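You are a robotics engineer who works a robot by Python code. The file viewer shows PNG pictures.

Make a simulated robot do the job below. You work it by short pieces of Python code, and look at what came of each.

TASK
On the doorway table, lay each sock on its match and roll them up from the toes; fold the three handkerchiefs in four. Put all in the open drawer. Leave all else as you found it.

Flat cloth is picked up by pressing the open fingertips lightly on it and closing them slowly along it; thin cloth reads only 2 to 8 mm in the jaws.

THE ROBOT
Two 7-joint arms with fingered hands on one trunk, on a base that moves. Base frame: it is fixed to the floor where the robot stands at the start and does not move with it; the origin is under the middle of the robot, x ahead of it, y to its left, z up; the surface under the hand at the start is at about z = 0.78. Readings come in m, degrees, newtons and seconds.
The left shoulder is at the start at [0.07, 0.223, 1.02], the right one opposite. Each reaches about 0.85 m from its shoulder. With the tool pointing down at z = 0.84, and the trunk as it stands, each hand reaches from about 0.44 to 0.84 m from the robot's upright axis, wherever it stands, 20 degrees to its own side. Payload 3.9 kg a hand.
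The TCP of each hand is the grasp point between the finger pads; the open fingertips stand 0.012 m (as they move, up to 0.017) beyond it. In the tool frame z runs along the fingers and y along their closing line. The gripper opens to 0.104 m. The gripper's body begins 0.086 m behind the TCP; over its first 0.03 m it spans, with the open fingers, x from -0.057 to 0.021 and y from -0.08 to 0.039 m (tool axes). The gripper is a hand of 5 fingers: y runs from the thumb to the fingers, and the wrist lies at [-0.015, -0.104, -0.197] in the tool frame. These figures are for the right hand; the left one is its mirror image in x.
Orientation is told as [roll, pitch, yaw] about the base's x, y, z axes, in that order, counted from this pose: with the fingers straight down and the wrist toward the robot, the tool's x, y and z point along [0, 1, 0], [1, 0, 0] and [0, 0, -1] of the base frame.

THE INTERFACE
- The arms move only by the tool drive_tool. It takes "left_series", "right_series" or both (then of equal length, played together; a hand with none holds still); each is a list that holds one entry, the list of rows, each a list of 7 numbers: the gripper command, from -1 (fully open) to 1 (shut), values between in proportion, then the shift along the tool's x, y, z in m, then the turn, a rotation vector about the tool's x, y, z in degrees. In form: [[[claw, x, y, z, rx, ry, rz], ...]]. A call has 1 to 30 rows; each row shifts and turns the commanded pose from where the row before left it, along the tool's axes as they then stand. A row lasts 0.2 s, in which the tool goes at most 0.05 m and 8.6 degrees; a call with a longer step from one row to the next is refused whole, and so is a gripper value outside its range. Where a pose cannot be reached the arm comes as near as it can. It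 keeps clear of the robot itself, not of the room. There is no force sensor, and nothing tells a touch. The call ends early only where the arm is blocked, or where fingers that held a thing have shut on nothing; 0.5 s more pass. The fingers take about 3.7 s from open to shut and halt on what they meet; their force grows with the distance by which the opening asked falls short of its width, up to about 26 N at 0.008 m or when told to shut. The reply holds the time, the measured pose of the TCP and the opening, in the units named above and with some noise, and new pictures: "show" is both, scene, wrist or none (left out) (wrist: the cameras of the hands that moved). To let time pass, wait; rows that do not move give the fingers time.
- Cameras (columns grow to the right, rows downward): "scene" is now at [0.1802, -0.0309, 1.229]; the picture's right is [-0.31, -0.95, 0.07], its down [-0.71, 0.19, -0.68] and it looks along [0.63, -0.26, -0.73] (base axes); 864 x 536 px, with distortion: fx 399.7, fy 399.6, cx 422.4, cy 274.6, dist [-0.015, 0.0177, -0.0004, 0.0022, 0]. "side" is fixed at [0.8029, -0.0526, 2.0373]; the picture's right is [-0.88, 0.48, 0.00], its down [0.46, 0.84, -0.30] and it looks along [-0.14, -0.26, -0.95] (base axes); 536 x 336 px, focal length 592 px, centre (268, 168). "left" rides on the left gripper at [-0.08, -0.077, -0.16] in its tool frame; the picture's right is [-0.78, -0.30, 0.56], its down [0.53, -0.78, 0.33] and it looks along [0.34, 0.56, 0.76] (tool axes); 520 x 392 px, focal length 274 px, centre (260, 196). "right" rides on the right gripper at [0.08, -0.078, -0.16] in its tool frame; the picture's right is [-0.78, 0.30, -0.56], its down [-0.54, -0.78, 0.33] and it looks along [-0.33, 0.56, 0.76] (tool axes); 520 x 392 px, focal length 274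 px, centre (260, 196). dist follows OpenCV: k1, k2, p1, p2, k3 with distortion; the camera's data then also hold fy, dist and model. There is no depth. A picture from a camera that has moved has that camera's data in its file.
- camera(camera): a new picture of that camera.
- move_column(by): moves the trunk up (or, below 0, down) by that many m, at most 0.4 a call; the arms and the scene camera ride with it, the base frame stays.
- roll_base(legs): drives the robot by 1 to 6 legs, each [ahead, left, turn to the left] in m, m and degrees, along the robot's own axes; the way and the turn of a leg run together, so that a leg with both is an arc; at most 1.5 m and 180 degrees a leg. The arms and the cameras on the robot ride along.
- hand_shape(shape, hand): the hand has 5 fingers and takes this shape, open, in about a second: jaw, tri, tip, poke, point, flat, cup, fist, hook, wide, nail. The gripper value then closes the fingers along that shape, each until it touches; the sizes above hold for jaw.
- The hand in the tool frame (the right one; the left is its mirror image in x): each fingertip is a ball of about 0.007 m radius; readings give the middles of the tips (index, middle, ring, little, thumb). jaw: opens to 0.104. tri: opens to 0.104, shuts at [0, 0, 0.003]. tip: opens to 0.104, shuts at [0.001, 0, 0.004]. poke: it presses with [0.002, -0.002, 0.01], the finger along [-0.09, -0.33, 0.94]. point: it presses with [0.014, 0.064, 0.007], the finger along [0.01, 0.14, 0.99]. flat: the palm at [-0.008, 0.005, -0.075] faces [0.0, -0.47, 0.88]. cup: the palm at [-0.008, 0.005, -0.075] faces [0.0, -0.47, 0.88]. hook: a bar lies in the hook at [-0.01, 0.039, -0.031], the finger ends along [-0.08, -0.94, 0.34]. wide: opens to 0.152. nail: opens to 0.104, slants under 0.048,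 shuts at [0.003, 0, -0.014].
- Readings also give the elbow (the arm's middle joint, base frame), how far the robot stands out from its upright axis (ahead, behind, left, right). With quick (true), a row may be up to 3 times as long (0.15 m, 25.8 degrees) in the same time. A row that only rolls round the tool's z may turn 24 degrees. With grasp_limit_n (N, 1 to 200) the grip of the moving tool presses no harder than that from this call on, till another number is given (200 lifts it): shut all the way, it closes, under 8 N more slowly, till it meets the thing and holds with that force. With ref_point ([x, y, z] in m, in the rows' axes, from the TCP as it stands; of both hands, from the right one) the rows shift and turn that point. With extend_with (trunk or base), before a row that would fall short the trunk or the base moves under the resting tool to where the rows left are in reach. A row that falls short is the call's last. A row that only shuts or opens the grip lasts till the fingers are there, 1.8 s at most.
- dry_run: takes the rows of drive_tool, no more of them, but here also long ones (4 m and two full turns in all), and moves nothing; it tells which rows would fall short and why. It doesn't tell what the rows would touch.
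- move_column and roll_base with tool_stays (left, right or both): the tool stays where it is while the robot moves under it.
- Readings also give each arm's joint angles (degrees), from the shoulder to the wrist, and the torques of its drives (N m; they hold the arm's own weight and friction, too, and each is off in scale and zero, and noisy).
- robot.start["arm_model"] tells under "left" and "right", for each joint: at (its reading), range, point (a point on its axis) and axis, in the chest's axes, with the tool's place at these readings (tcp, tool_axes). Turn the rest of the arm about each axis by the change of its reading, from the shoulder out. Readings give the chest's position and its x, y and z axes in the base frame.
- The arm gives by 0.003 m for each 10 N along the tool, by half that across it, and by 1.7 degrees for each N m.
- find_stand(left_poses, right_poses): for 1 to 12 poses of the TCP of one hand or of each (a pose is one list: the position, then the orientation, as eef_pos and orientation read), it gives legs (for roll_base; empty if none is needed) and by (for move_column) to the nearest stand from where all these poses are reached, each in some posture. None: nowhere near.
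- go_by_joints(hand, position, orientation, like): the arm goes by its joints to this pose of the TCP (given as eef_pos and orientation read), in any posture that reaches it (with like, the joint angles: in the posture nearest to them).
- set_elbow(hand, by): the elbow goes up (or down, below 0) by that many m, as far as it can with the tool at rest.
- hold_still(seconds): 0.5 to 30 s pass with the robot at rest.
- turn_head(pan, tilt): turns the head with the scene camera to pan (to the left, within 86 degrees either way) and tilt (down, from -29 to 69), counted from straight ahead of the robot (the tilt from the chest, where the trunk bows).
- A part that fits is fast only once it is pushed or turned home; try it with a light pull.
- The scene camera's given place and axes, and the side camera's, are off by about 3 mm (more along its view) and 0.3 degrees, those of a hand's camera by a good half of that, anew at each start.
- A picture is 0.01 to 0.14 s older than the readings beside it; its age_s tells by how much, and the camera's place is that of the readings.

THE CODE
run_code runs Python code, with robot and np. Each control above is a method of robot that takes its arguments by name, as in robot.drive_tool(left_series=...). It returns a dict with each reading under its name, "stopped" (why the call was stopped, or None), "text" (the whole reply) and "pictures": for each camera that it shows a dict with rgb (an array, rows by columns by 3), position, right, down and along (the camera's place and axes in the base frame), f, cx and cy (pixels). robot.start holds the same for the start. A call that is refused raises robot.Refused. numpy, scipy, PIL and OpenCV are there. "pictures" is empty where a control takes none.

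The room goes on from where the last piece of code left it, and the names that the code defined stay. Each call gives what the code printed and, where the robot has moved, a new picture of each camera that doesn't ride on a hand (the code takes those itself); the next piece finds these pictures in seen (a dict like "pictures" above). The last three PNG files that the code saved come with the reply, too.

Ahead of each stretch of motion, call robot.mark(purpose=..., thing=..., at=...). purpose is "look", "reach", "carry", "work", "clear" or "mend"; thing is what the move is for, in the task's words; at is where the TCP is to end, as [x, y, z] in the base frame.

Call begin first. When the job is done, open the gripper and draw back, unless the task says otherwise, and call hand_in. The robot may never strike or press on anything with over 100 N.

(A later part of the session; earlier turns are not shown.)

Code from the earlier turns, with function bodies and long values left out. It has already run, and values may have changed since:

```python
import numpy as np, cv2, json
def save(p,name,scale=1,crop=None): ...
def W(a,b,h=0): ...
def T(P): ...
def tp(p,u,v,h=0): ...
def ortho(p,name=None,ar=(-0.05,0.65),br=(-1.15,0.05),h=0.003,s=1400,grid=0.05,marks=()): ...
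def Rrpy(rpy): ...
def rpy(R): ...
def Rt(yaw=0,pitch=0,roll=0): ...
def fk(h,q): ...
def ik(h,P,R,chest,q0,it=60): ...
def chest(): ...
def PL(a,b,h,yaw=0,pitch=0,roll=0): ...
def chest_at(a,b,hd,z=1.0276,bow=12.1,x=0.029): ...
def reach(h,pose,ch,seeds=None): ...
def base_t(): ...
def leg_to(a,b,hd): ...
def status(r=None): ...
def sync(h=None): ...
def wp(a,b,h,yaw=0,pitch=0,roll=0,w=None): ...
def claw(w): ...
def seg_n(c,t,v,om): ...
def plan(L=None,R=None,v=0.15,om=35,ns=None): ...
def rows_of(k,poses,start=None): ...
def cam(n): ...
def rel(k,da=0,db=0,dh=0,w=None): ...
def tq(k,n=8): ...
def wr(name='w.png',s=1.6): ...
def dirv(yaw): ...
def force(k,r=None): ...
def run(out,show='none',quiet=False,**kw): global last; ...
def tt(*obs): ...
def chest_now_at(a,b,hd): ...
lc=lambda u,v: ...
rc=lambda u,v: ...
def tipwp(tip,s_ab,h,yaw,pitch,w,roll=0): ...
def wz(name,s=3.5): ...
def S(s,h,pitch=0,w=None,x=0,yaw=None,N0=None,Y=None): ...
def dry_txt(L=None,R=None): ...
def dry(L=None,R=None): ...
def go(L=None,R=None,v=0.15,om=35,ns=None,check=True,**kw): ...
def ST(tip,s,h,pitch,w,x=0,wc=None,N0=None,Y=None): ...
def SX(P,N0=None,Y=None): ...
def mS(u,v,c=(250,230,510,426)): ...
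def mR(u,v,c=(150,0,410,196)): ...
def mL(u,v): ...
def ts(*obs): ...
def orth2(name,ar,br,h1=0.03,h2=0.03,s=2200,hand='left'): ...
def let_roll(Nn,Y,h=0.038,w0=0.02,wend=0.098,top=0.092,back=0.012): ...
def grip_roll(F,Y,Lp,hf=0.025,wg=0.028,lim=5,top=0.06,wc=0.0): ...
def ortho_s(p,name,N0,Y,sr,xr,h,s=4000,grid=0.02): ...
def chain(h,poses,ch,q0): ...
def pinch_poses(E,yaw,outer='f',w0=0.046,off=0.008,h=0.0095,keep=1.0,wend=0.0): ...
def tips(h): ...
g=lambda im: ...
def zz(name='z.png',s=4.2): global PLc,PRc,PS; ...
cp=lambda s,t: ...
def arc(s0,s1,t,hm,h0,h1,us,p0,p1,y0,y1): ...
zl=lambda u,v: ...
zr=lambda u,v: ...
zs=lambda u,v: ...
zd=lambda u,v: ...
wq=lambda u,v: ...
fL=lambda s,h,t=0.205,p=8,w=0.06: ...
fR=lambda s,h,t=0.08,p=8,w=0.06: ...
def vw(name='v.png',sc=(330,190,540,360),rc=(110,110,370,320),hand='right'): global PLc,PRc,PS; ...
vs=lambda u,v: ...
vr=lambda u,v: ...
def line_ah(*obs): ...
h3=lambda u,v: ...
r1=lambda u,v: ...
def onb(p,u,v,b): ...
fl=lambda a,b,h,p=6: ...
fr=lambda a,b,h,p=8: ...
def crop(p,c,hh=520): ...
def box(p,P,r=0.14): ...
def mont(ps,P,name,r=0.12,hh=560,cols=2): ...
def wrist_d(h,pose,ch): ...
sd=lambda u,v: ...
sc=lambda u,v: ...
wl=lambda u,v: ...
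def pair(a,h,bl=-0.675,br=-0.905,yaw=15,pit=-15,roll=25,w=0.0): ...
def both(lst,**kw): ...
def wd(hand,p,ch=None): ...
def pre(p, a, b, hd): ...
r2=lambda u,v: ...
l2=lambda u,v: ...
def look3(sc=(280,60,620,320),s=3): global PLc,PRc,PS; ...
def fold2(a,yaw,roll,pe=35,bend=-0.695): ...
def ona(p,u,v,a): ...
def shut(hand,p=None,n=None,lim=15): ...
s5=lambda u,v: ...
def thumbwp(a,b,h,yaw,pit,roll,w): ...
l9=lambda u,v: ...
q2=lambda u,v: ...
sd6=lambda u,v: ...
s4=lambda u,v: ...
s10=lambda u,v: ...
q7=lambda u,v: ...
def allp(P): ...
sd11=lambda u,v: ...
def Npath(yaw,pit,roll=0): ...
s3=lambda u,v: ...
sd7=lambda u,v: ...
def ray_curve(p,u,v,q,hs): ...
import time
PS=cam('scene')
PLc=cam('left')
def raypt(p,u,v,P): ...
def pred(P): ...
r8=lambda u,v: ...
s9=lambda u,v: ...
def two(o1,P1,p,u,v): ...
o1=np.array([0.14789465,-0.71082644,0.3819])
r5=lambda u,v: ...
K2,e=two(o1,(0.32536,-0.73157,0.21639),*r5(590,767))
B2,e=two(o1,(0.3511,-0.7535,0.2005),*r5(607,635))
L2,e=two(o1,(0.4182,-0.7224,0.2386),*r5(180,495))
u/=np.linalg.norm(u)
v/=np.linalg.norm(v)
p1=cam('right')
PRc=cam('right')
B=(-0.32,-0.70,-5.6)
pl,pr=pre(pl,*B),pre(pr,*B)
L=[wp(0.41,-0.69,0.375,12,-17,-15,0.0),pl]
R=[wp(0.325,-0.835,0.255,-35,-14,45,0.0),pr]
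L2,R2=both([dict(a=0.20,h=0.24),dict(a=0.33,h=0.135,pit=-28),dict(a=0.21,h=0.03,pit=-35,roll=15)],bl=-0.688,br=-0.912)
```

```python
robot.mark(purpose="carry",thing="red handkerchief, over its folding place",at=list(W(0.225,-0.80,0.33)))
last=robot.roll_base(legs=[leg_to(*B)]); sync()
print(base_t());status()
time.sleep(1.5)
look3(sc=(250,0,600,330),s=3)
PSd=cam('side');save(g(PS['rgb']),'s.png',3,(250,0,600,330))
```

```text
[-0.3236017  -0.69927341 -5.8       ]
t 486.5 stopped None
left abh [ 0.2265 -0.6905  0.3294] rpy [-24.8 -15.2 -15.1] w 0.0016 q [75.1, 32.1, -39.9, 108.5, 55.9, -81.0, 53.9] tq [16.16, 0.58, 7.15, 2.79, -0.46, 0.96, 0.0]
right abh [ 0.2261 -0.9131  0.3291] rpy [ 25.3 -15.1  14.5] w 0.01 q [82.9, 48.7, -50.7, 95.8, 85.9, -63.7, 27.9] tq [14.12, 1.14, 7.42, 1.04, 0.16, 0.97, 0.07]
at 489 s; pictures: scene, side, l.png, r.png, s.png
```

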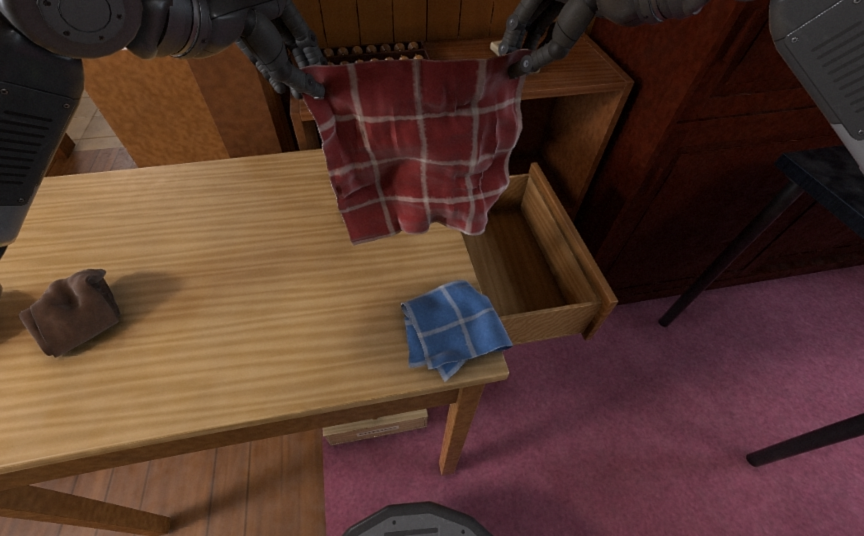

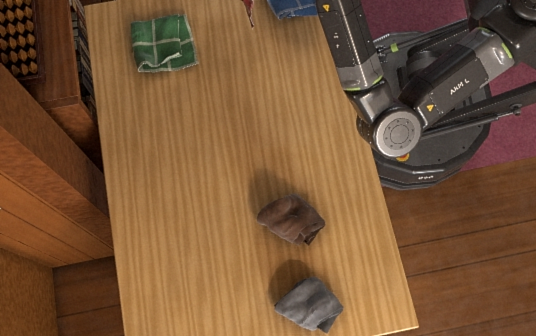

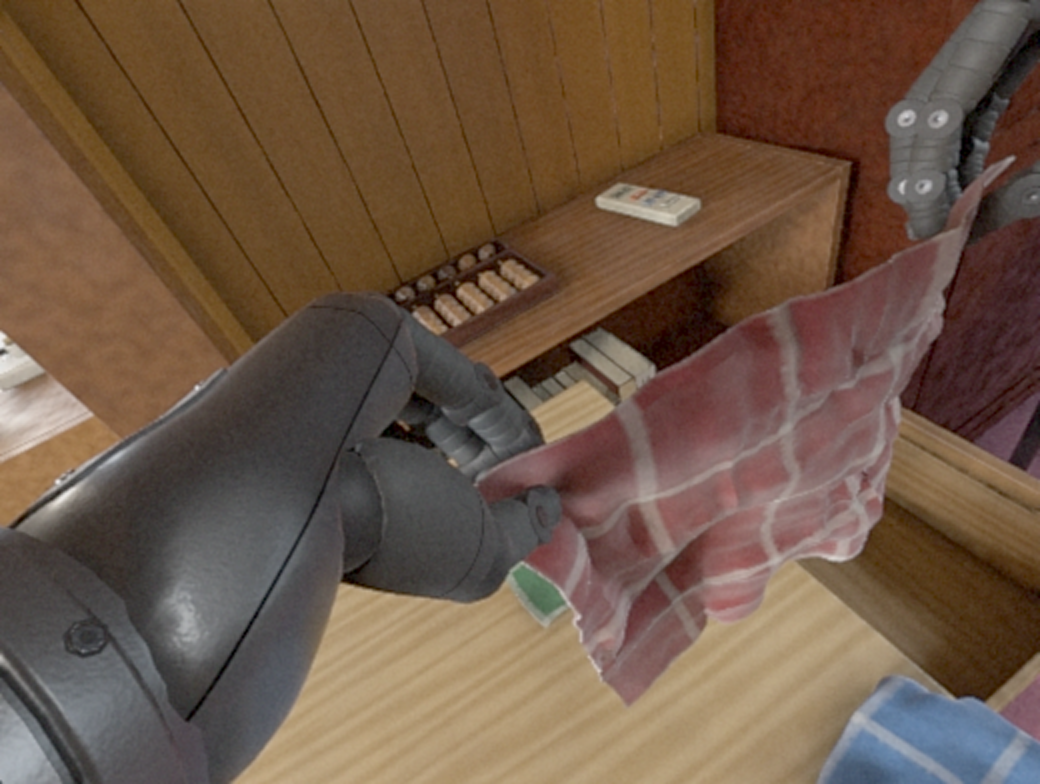

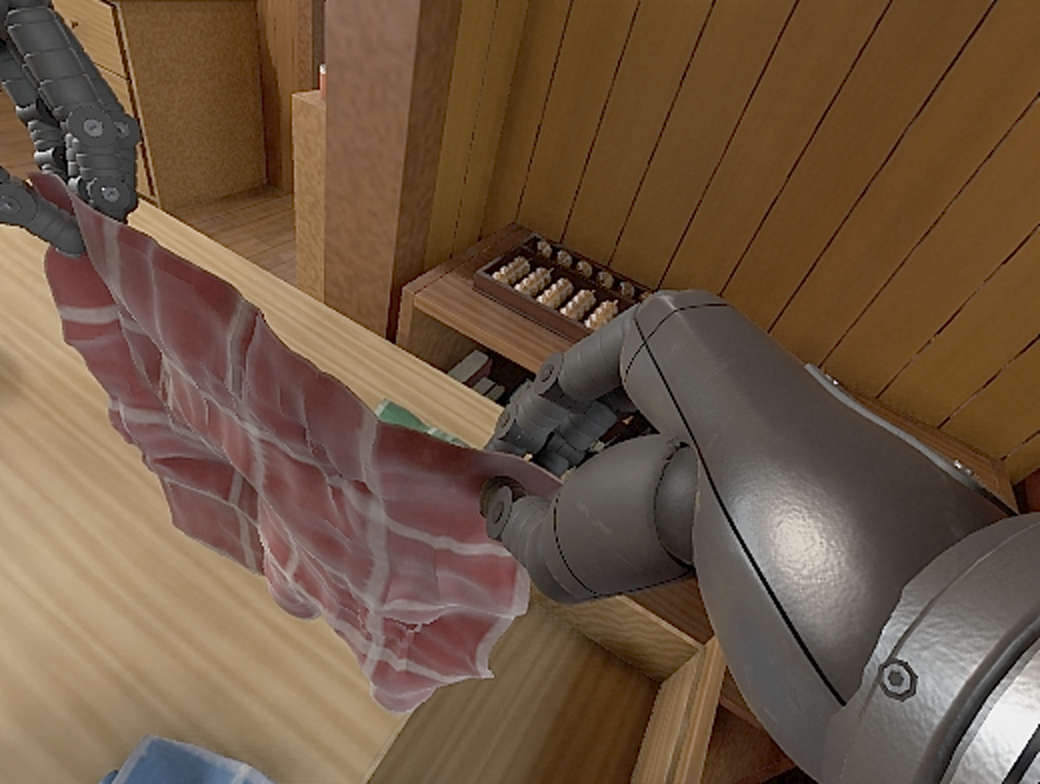

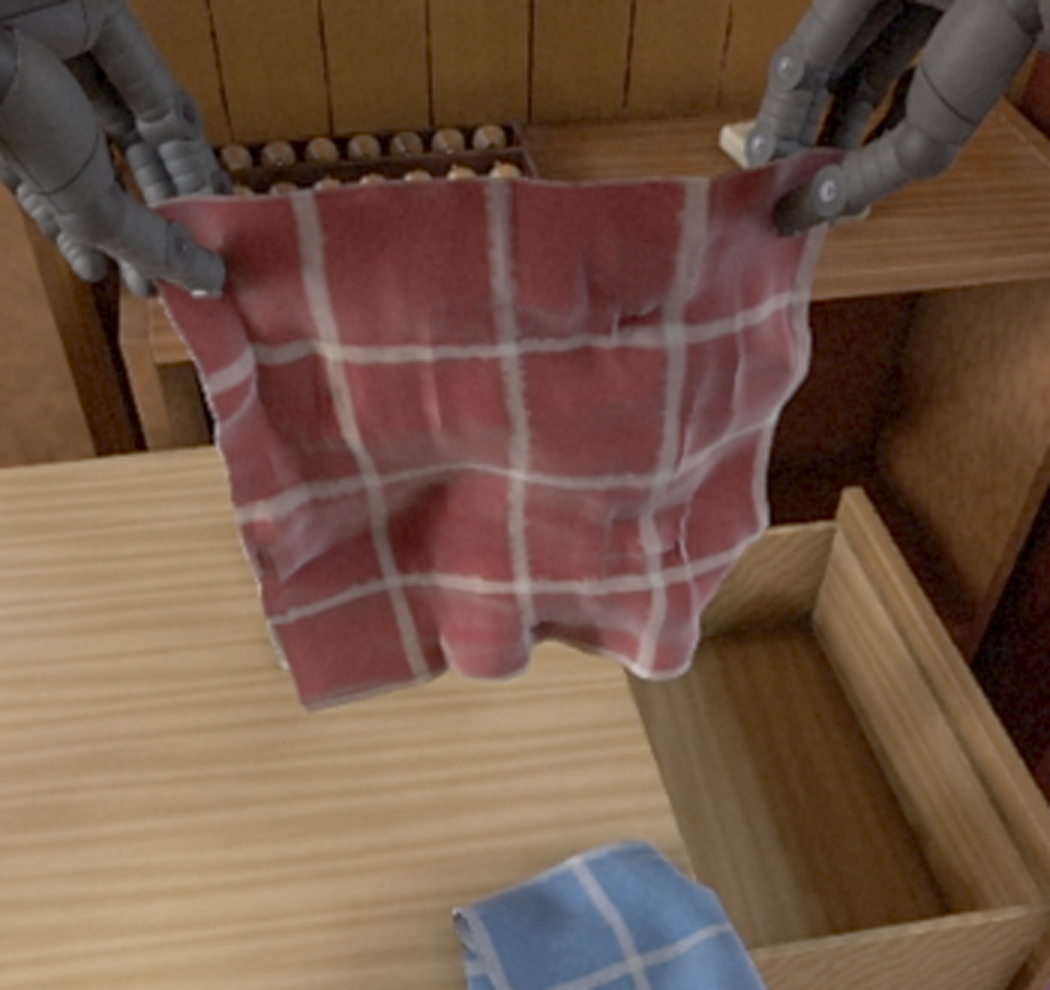

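```python
s3=lambda u,v:(PS,250+u/3,v/3)
print('BL');tt(s3(308,712),l2(630,705),r2(172,525))
print('b1');tt(s3(425,680),l2(695,640),r2(245,565))
print('pleat');tt(s3(490,680),l2(735,620),r2(300,614))
print('b3');tt(s3(645,675),r2(372,690))
print('BR');tt(s3(680,680),r2(398,712),l2(848,560))
print('x33');tt(s3(655,577),r2(372,655))
print('x32');tt(s3(522,588),l2(772,560))
print('x22');tt(s3(517,472),l2(795,480),r2(258,492))
print('t1');tt(s3(302,195),l2(625,405),r2(118,222))
print('t2');tt(s3(497,180),l2(778,308),r2(250,305))
print('t3');tt(s3(697,178),l2(955,232),r2(372,412))
print('R3');tt(s3(760,535),r2(490,678))
print('blue far');tt(s3(640,843),l2(895,677),r2(150,735));tt(s3(577,860),l2(858,715))
```

```text
BL
[ 0.2228 -0.6971  0.1002] [3.7 2.3 3.6]
b1
[ 0.2301 -0.758   0.102 ] [2.7 0.3 2.5]
pleat
[ 0.2358 -0.7976  0.0798] [5.  4.2 4.2]
b3
[ 0.2203 -0.8772  0.0908] [0.3 0.3]
BR
[ 0.2231 -0.8963  0.075 ] [4.8 1.1 5.8]
x33
[ 0.2145 -0.8756  0.1629] [1.6 1.6]
x32
[ 0.2193 -0.8094  0.1639] [0.3 0.3]
x22
[ 0.2097 -0.8052  0.2468] [7.5 5.6 4.5]
t1
[ 0.2202 -0.7301  0.3534] [2.  2.  1.2]
t2
[ 0.2201 -0.7993  0.353 ] [1.9 1.1 1.1]
t3
[ 0.2041 -0.8676  0.3561] [0.7 1.4 0.9]
R3
[ 0.2422 -0.9378  0.1581] [0.3 0.3]
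blue far
[ 0.128  -0.8243  0.1143] [33.3 20.5 23.8]
[ 0.1566 -0.8298  0.0204] [1. 1.]
at 489 s; pictures: none, as the robot has not moved
```

```python
robot.mark(purpose="work",thing="red handkerchief, lay down and first fold",at=list(W(0.21,-0.80,0.027)))
L,R=both([dict(a=0.183,h=0.245),dict(a=0.255,h=0.208,pit=-20),dict(a=0.325,h=0.152,pit=-25)],bl=-0.683,br=-0.914)
print(dry_txt(L,R)[:100])
go(L=L,R=R,v=0.1,om=30)
look3(sc=(300,100,580,330),s=4)
save(g(PS['rgb']),'s.png',4,(300,100,580,330))
```

```text
every row is in reach
left fingertips at the last pose, as now bent (base frame): [[0.615, -0.708, 0
t 493.0 left abh [ 0.3234 -0.6828  0.1531] err mm [-1.6  0.2  1.1] deg 0.3 w 0.0016 tq [16.67, 2.31, 7.64, 4.89, -0.44, 1.06, -0.01]
t 493.0 right abh [ 0.3239 -0.9138  0.1527] err mm [-1.1  0.2  0.7] deg 0.2 w 0.01 tq [15.44, 2.43, 7.19, 2.58, 0.28, 1.0, 0.03]
at 493 s; pictures: scene, side, l.png, r.png, s.png
```

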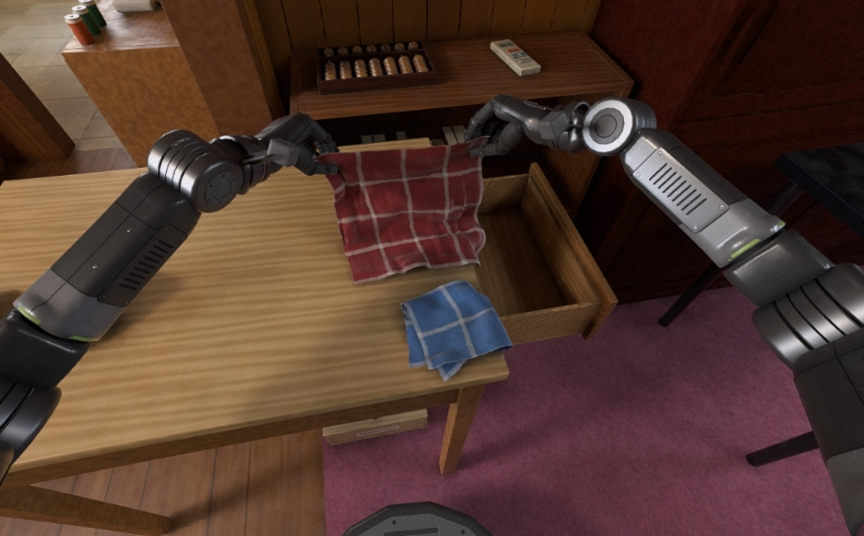

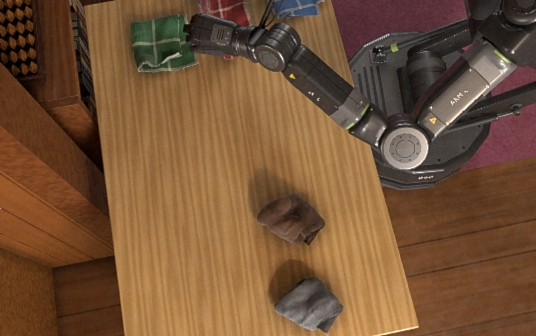

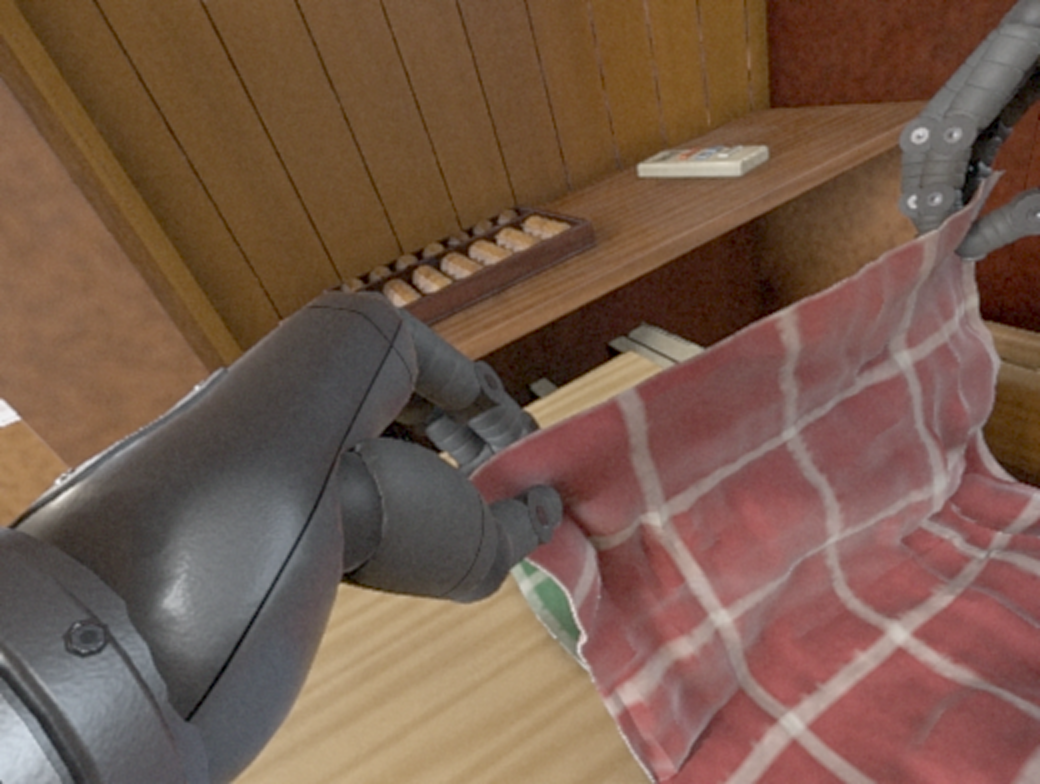

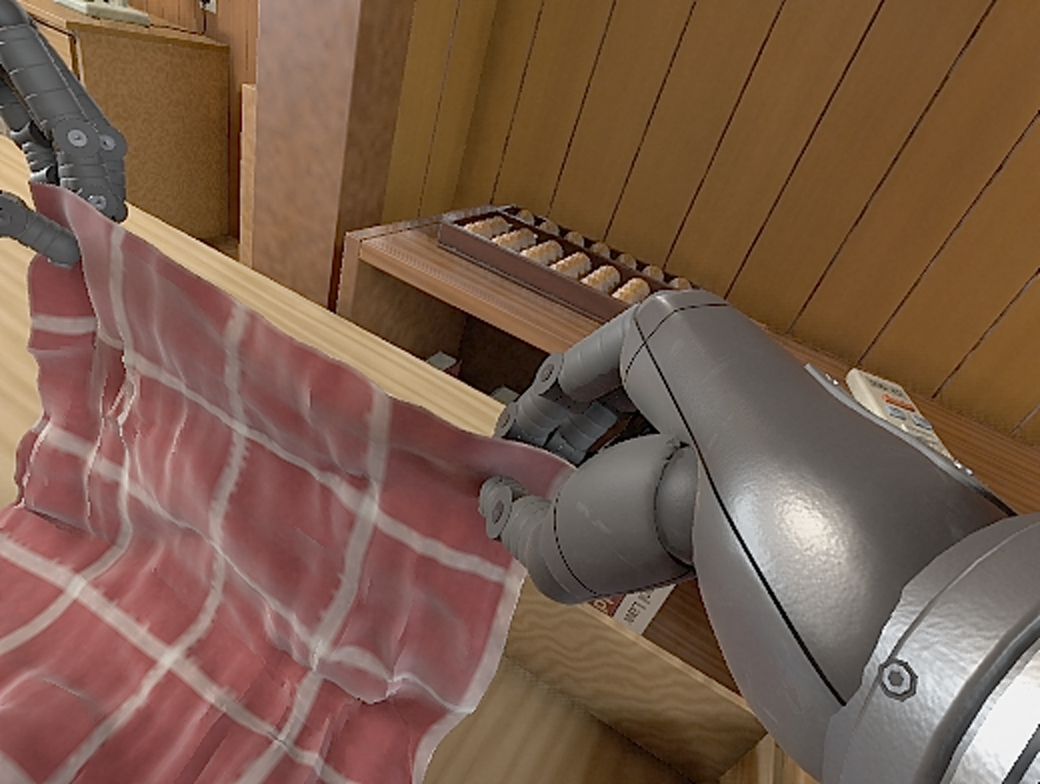

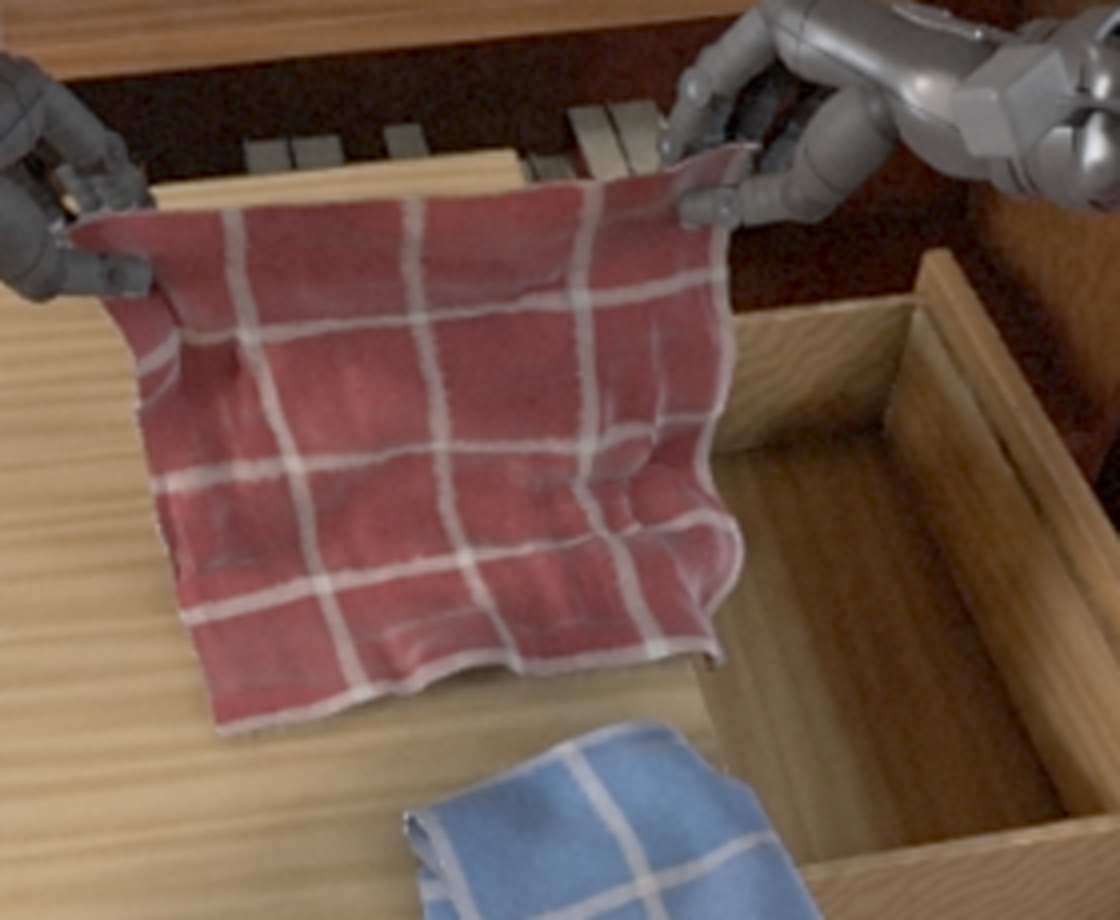

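```python
s4=lambda u,v:(PS,300+u/4,100+v/4)
for n,(u,v,h) in dict(BL=(218,733,0.003),b1=(365,700,0.003),b2=(520,672,0.003),b3=(657,655,0.008),BR=(718,660,0.0),L3=(183,618,0.003)).items():
    print(n,np.round(tp(*s4(u,v),h),3))
print('x21');tt(s4(293,465),l2(722,618),r2(125,478))
print('x22');tt(s4(441,450),l2(835,535),r2(215,550))
print('x23');tt(s4(590,445),l2(942,487),r2(318,655))
print('x31');tt(s4(321,583),l2(790,723),r2(75,585))
print('x32');tt(s4(464,558),l2(897,633),r2(170,657))
print('x33');tt(s4(605,533),l2(993,553),r2(283,740))
print('t1');tt(s4(232,210),l2(628,392),r2(120,228))
print('t2');tt(s4(414,200),l2(785,313),r2(243,305))
print('t3');tt(s4(595,182),l2(937,232),r2(382,395))
print('L2');tt(s4(155,487),l2(610,700))
```

```text
BL [ 0.203 -0.687  0.003]
b1 [ 0.209 -0.751  0.003]
b2 [ 0.212 -0.82   0.003]
b3 [ 0.206 -0.88   0.008]
BR [ 0.204 -0.908  0.   ]
L3 [ 0.271 -0.677  0.003]
x21
[ 0.3026 -0.7369  0.0561] [1.6 1.9 1.3]
x22
[ 0.2989 -0.8026  0.0592] [2.  1.5 0.6]
x23
[ 0.2936 -0.8688  0.0512] [2.1 1.5 1.1]
x31
[ 0.2722 -0.7417  0.0104] [1.5 1.3 0.9]
x32
[ 0.2713 -0.8073  0.0155] [1.3 1.5 1.2]
x33
[ 0.2711 -0.873   0.0195] [1.5 2.1 2. ]
t1
[ 0.3198 -0.7259  0.1765] [2.  1.6 0.7]
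t2
[ 0.3168 -0.796   0.1747] [1.1 1.3 0.5]
t3
[ 0.3084 -0.8666  0.1786] [1.8 0.9 0.9]
L2
[ 0.2978 -0.6762  0.0603] [1.3 1.3]
at 493 s; pictures: none, as the robot has not moved
```

```python
L,R=both([dict(a=0.338,h=0.118,pit=-30,bl=-0.688,br=-0.919),dict(a=0.298,h=0.104,pit=-33,roll=22),dict(a=0.262,h=0.068,pit=-35,roll=20)],bl=-0.694,br=-0.925)
print(dry_txt(L,R)[:100])
go(L=L,R=R,v=0.09,om=30)
look3(sc=(300,150,580,350),s=4)
save(g(PS['rgb']),'s.png',4,(300,150,580,350))
```

```text
every row is in reach
left fingertips at the last pose, as now bent (base frame): [[0.552, -0.699, 0
t 496.0 left abh [ 0.2608 -0.6934  0.0692] err mm [-1.2  0.6  1.2] deg 0.2 w 0.0016 tq [13.27, 2.75, 6.2, 6.9, -0.39, 0.99, -0.06]
t 496.0 right abh [ 0.2605 -0.9249  0.0686] err mm [-1.5  0.1  0.6] deg 0.3 w 0.01 tq [12.73, 5.17, 7.47, 2.96, 0.16, 1.01, 0.06]
at 496 s; pictures: scene, side, l.png, r.png, s.png
```

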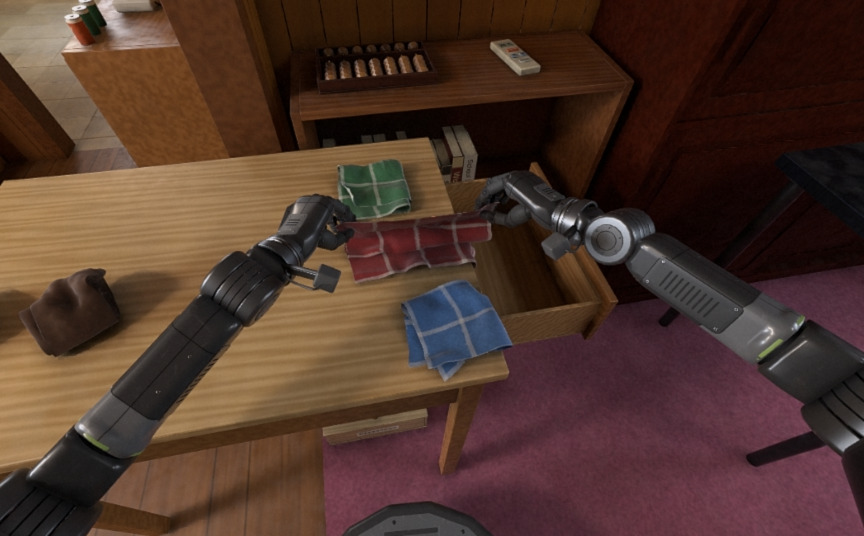

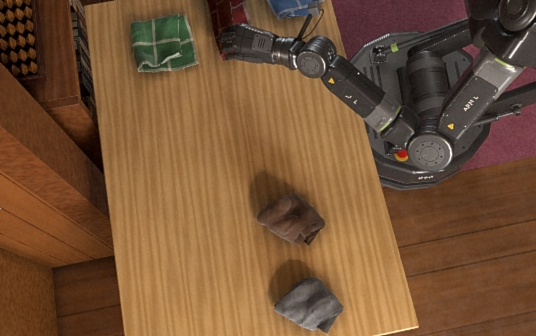

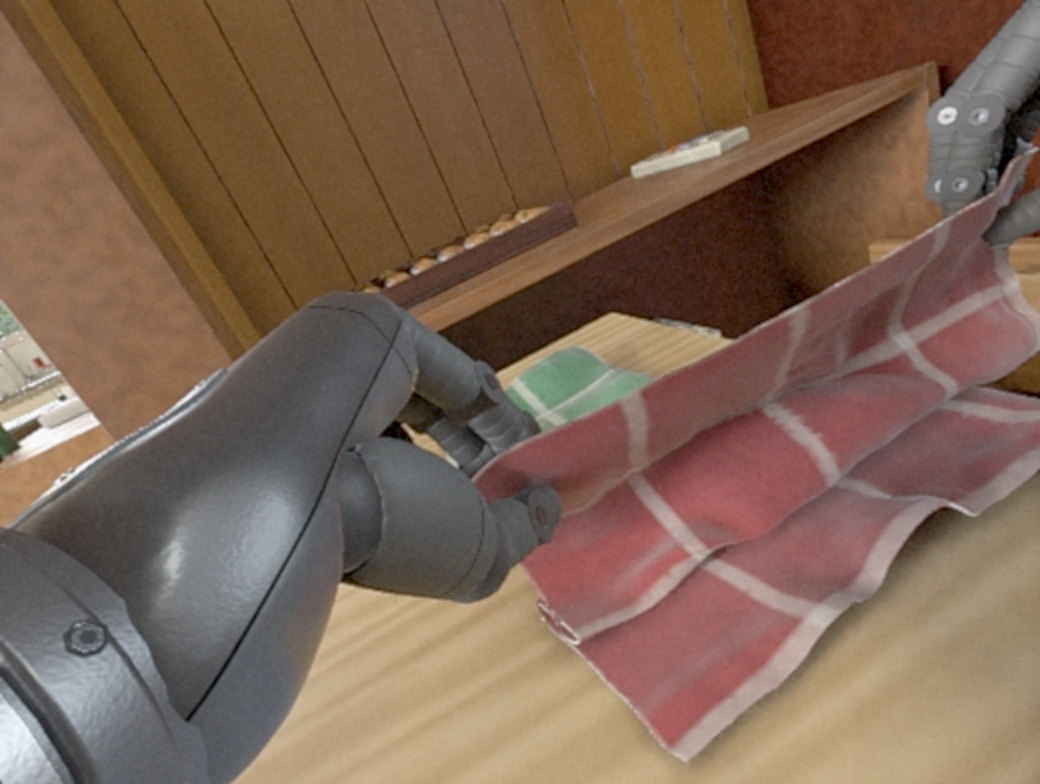

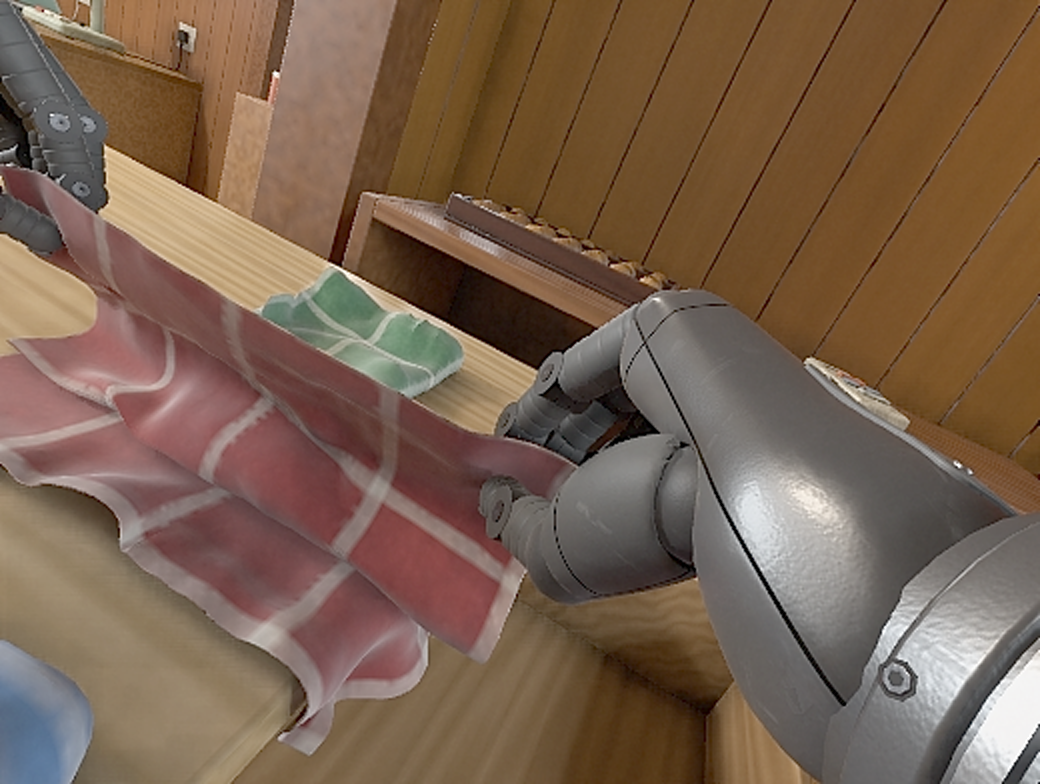

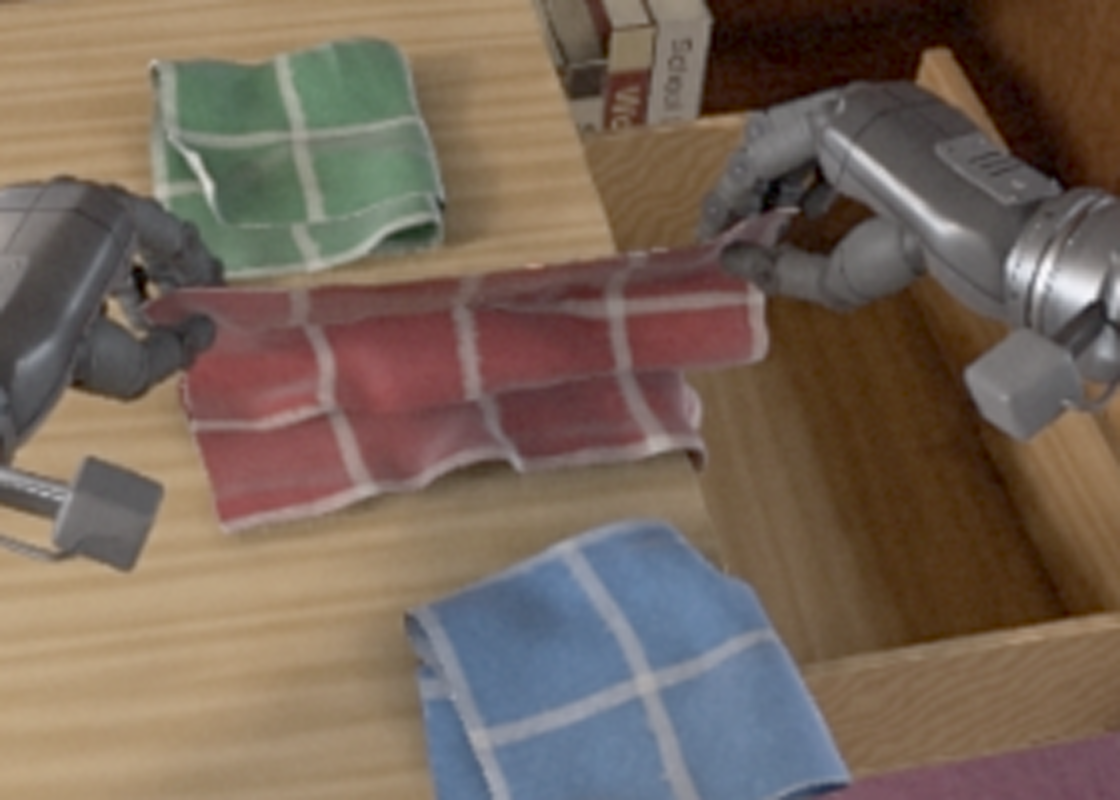

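```python
robot.mark(purpose="mend",thing="red handkerchief, buckled middle",at=list(W(0.405,-0.81,0.092)))
L,R=both([dict(a=0.305,h=0.135,pit=-28,roll=23),dict(a=0.35,h=0.148,pit=-20),dict(a=0.385,h=0.122,pit=-15),dict(a=0.408,h=0.092,pit=-12)],bl=-0.694,br=-0.925)
print(dry_txt(L,R)[:300])
go(L=L,R=R,v=0.1,om=30)
look3(sc=(300,120,580,330),s=4)
save(g(PS['rgb']),'s.png',4,(300,120,580,330))
```

```text
every row is in reach
left fingertips at the last pose, as now bent (base frame): [[0.691, -0.744, 0.873], [0.698, -0.731, 0.866], [0.704, -0.715, 0.862], [0.714, -0.699, 0.867], [0.684, -0.732, 0.871]]
right fingertips at the last pose, as now bent (base frame): [[0.627, -0.946, 0.874], [0.629, -0.
t 500.5 left abh [ 0.4069 -0.6932  0.0931] err mm [-1.1  0.8  1.1] deg 0.3 w 0.0012 tq [20.07, 0.93, 5.96, 5.98, -0.04, 1.11, 0.0]
t 500.5 right abh [ 0.4069 -0.9232  0.0924] err mm [-1.1  1.8  0.4] deg 0.4 w 0.01 tq [19.05, 0.09, 0.85, 6.27, 0.74, 0.48, 0.07]
at 501 s; pictures: scene, side, l.png, r.png, s.png
```

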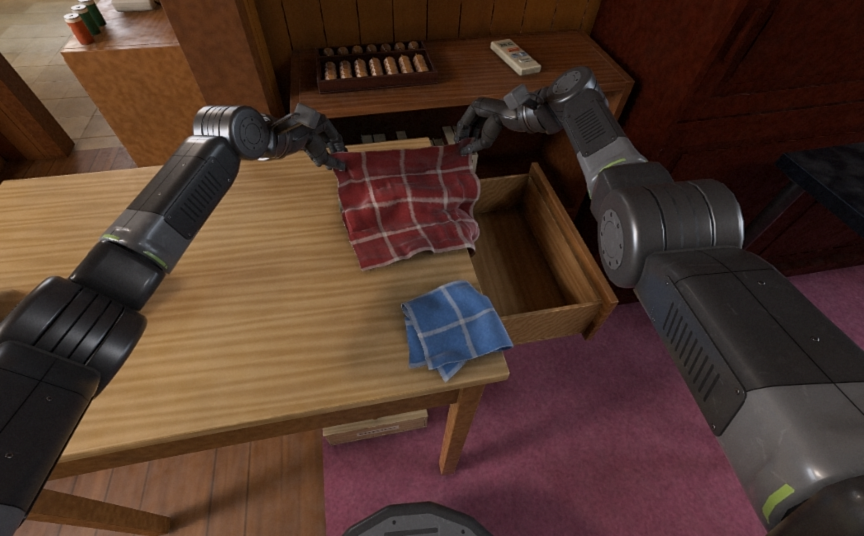

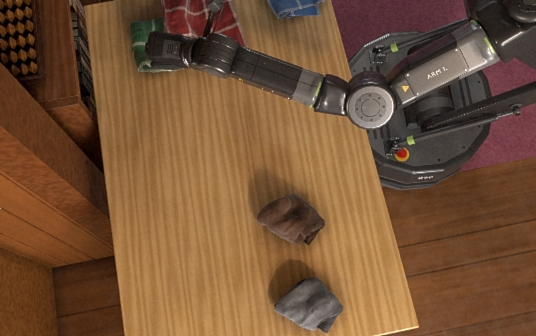

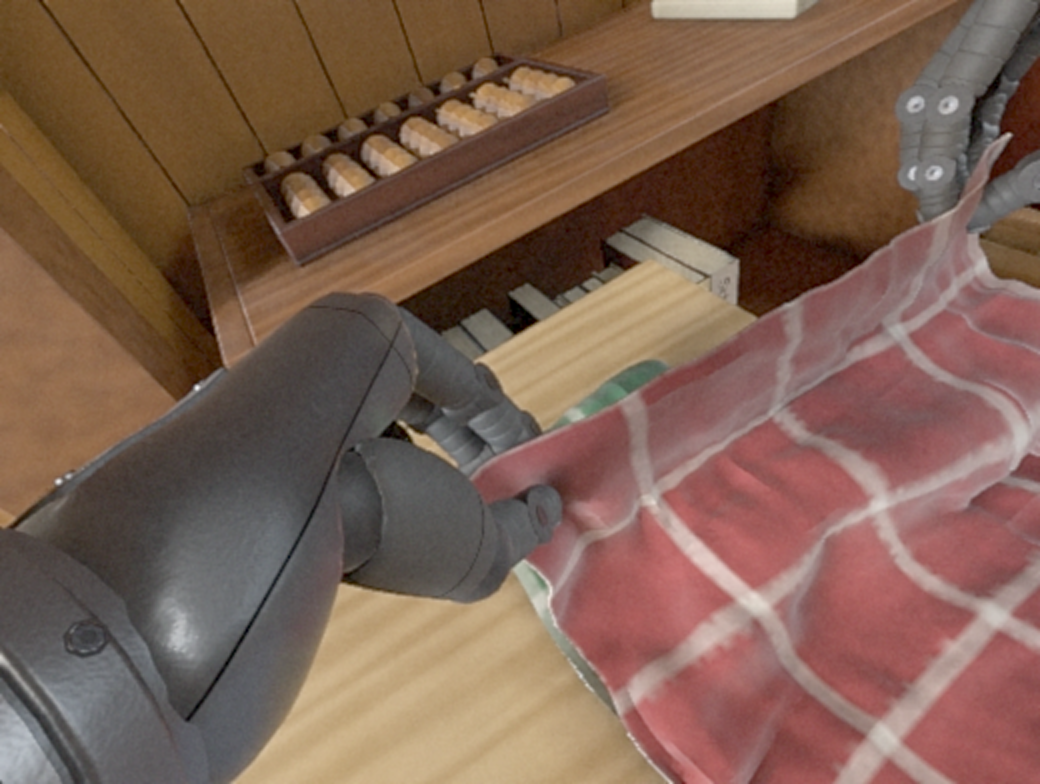

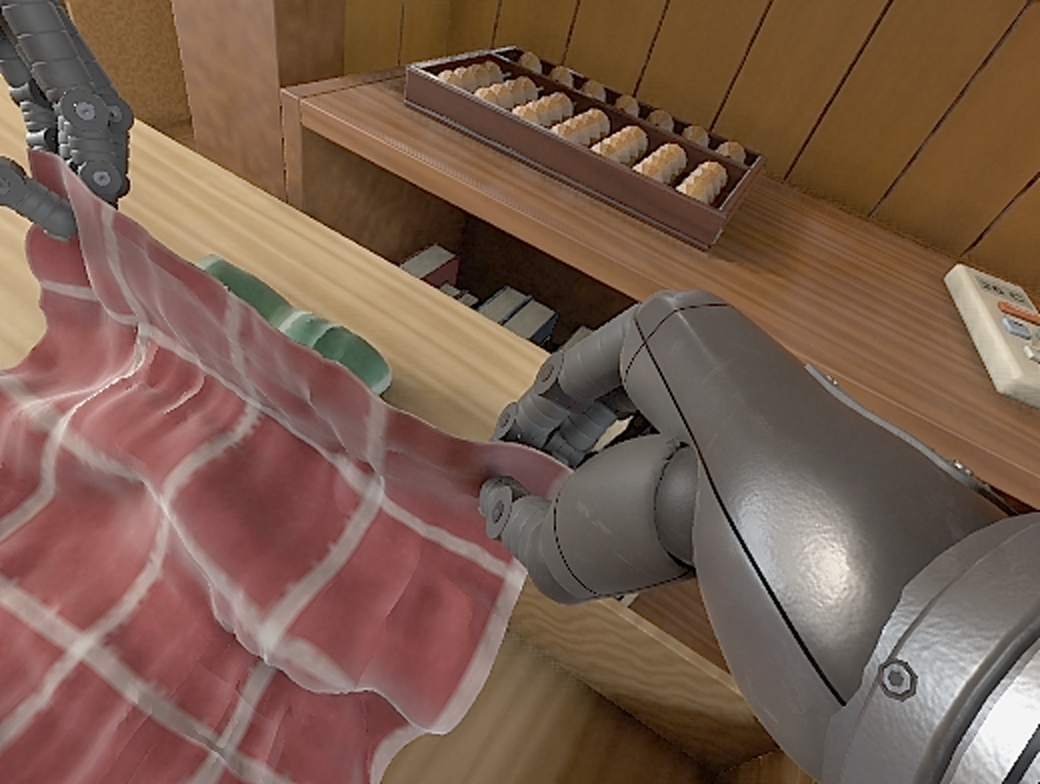

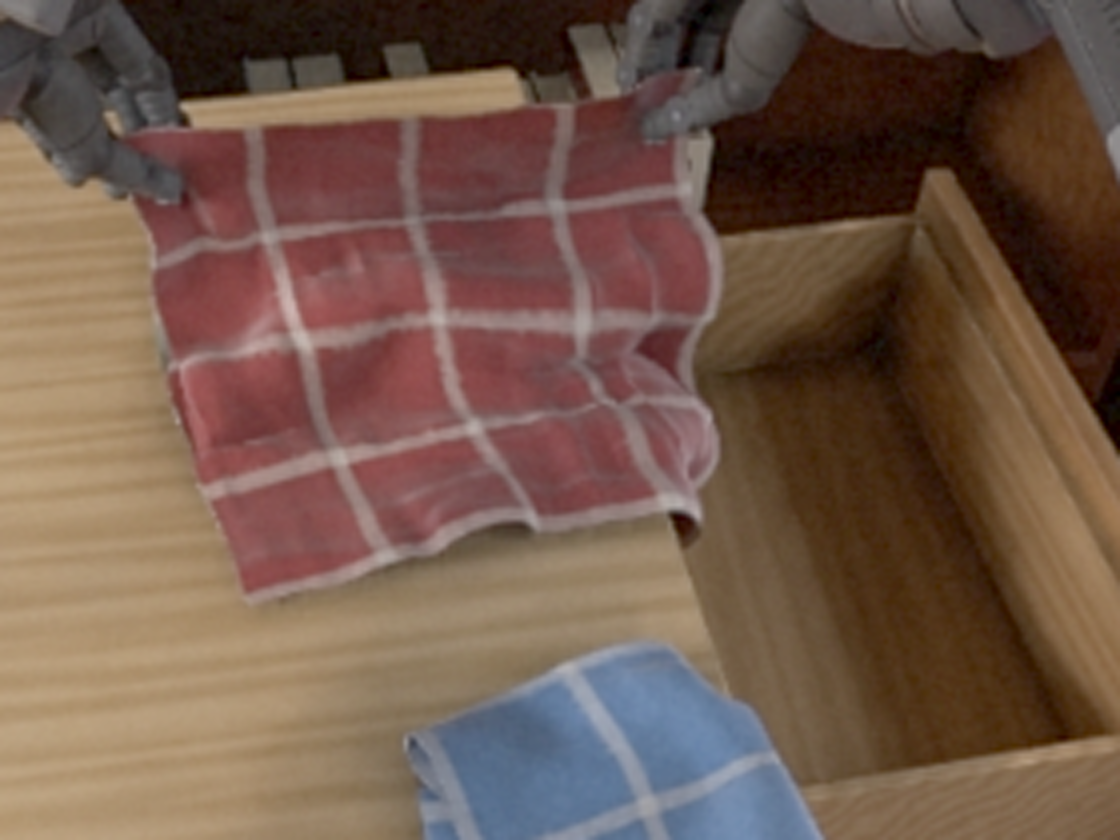

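```python
s4=lambda u,v:(PS,300+u/4,120+v/4)
for n,(u,v,h) in dict(BL=(247,602,0.003),b1=(388,563,0.003),b2=(537,530,0.003),b3=(670,503,0.012),L3=(203,495,0.003)).items():
    print(n,np.round(tp(*s4(u,v),h),3))
print('x11');tt(s4(266,237),l2(648,497),r2(143,330))
print('x12');tt(s4(413,220),l2(778,408),r2(253,403))
print('x13');tt(s4(555,205),l2(892,327),r2(378,485))
print('x21');tt(s4(300,338),l2(753,600),r2(58,425))
print('x22');tt(s4(437,318),l2(880,503),r2(163,495))
print('x23');tt(s4(582,322),l2(1020,435),r2(265,640))
print('x31');tt(s4(338,457),l2(878,735))
print('x32');tt(s4(473,427),l2(990,610),r2(85,645))
print('x33');tt(s4(615,403),r2(222,752))
print('valley2');tt(s4(452,385),l2(920,578),r2(158,565))
print('t2');tt(s4(410,120),l2(793,302),r2(238,300))
status()
```

```text
BL [ 0.229 -0.701  0.003]
b1 [ 0.239 -0.765  0.003]
b2 [ 0.246 -0.834  0.003]
b3 [ 0.243 -0.895  0.012]
L3 [ 0.295 -0.688  0.003]
x11
[ 0.4013 -0.736   0.0573] [2.8 1.3 1.7]
x12
[ 0.3997 -0.8058  0.0595] [1.4 1.1 0.8]
x13
[ 0.3988 -0.8744  0.0612] [0.7 0.5 1. ]
x21
[ 0.353 -0.744  0.037] [1.4 1.1 0.9]
x22
[ 0.3521 -0.8077  0.042 ] [1.3 1.9 2.9]
x23
[ 0.3395 -0.8761  0.0374] [0.8 0.3 0.7]
x31
[ 0.3017 -0.752   0.0089] [0.3 0.3]
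x32
[ 0.3074 -0.8179  0.0104] [1.2 1.  0.9]
x33
[ 0.3102 -0.8854  0.0112] [0.6 0.6]
valley2
[ 0.335  -0.8119  0.0115] [0.6 7.  6.5]
t2
[ 0.3999 -0.8064  0.1155] [1.6 0.8 1.1]
t 500.5 stopped None
left abh [ 0.4069 -0.6932  0.0931] rpy [-24.8 -12.  -15.3] w 0.0012 q [66.0, 17.2, -46.2, 54.7, 59.7, -45.3, 15.7] tq [20.07, 0.93, 5.96, 5.98, -0.04, 1.11, 0.0]
right abh [ 0.4069 -0.9232  0.0924] rpy [ 25.  -12.4  15.1] w 0.01 q [77.9, 6.6, -7.2, 13.7, 57.5, -56.6, -36.5] tq [19.05, 0.09, 0.85, 6.27, 0.74, 0.48, 0.07]
at 501 s; pictures: none, as the robot has not moved
```

```python
robot.mark(purpose="work",thing="red handkerchief, first fold",at=list(W(0.265,-0.815,0.03)))
L,R=both([dict(a=0.37,h=0.112,pit=-25),dict(a=0.315,h=0.108,pit=-38,roll=20),dict(a=0.275,h=0.072,pit=-45,roll=15)],bl=-0.702,br=-0.933)
print(dry_txt(L,R)[:100])
go(L=L,R=R,v=0.1,om=35)
look3(sc=(300,150,580,350),s=4)
PSd=cam('side');save(g(PSd['rgb']),'sd.png',7,(150,0,290,100))
save(g(PS['rgb']),'s.png',4,(300,150,580,350));save(np.hstack([g(PLc['rgb'])[100:,200:],g(PRc['rgb'])[100:,:320]]),'lr.png',2.5)
```

```text
every row is in reach
left fingertips at the last pose, as now bent (base frame): [[0.561, -0.711, 0
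t 503.1 left abh [ 0.2742 -0.7007  0.0733] err mm [-0.8  1.3  1.3] deg 0.3 w 0.0016 tq [12.52, 1.46, 4.75, 7.23, -0.32, 0.97, -0.06]
t 503.1 right abh [ 0.2737 -0.9331  0.0723] err mm [-1.3 -0.1  0.3] deg 0.1 w 0.01 tq [11.73, 3.22, 2.06, 5.87, 0.69, 0.66, 0.12]
at 503 s; pictures: scene, side, sd.png, s.png, lr.png
```

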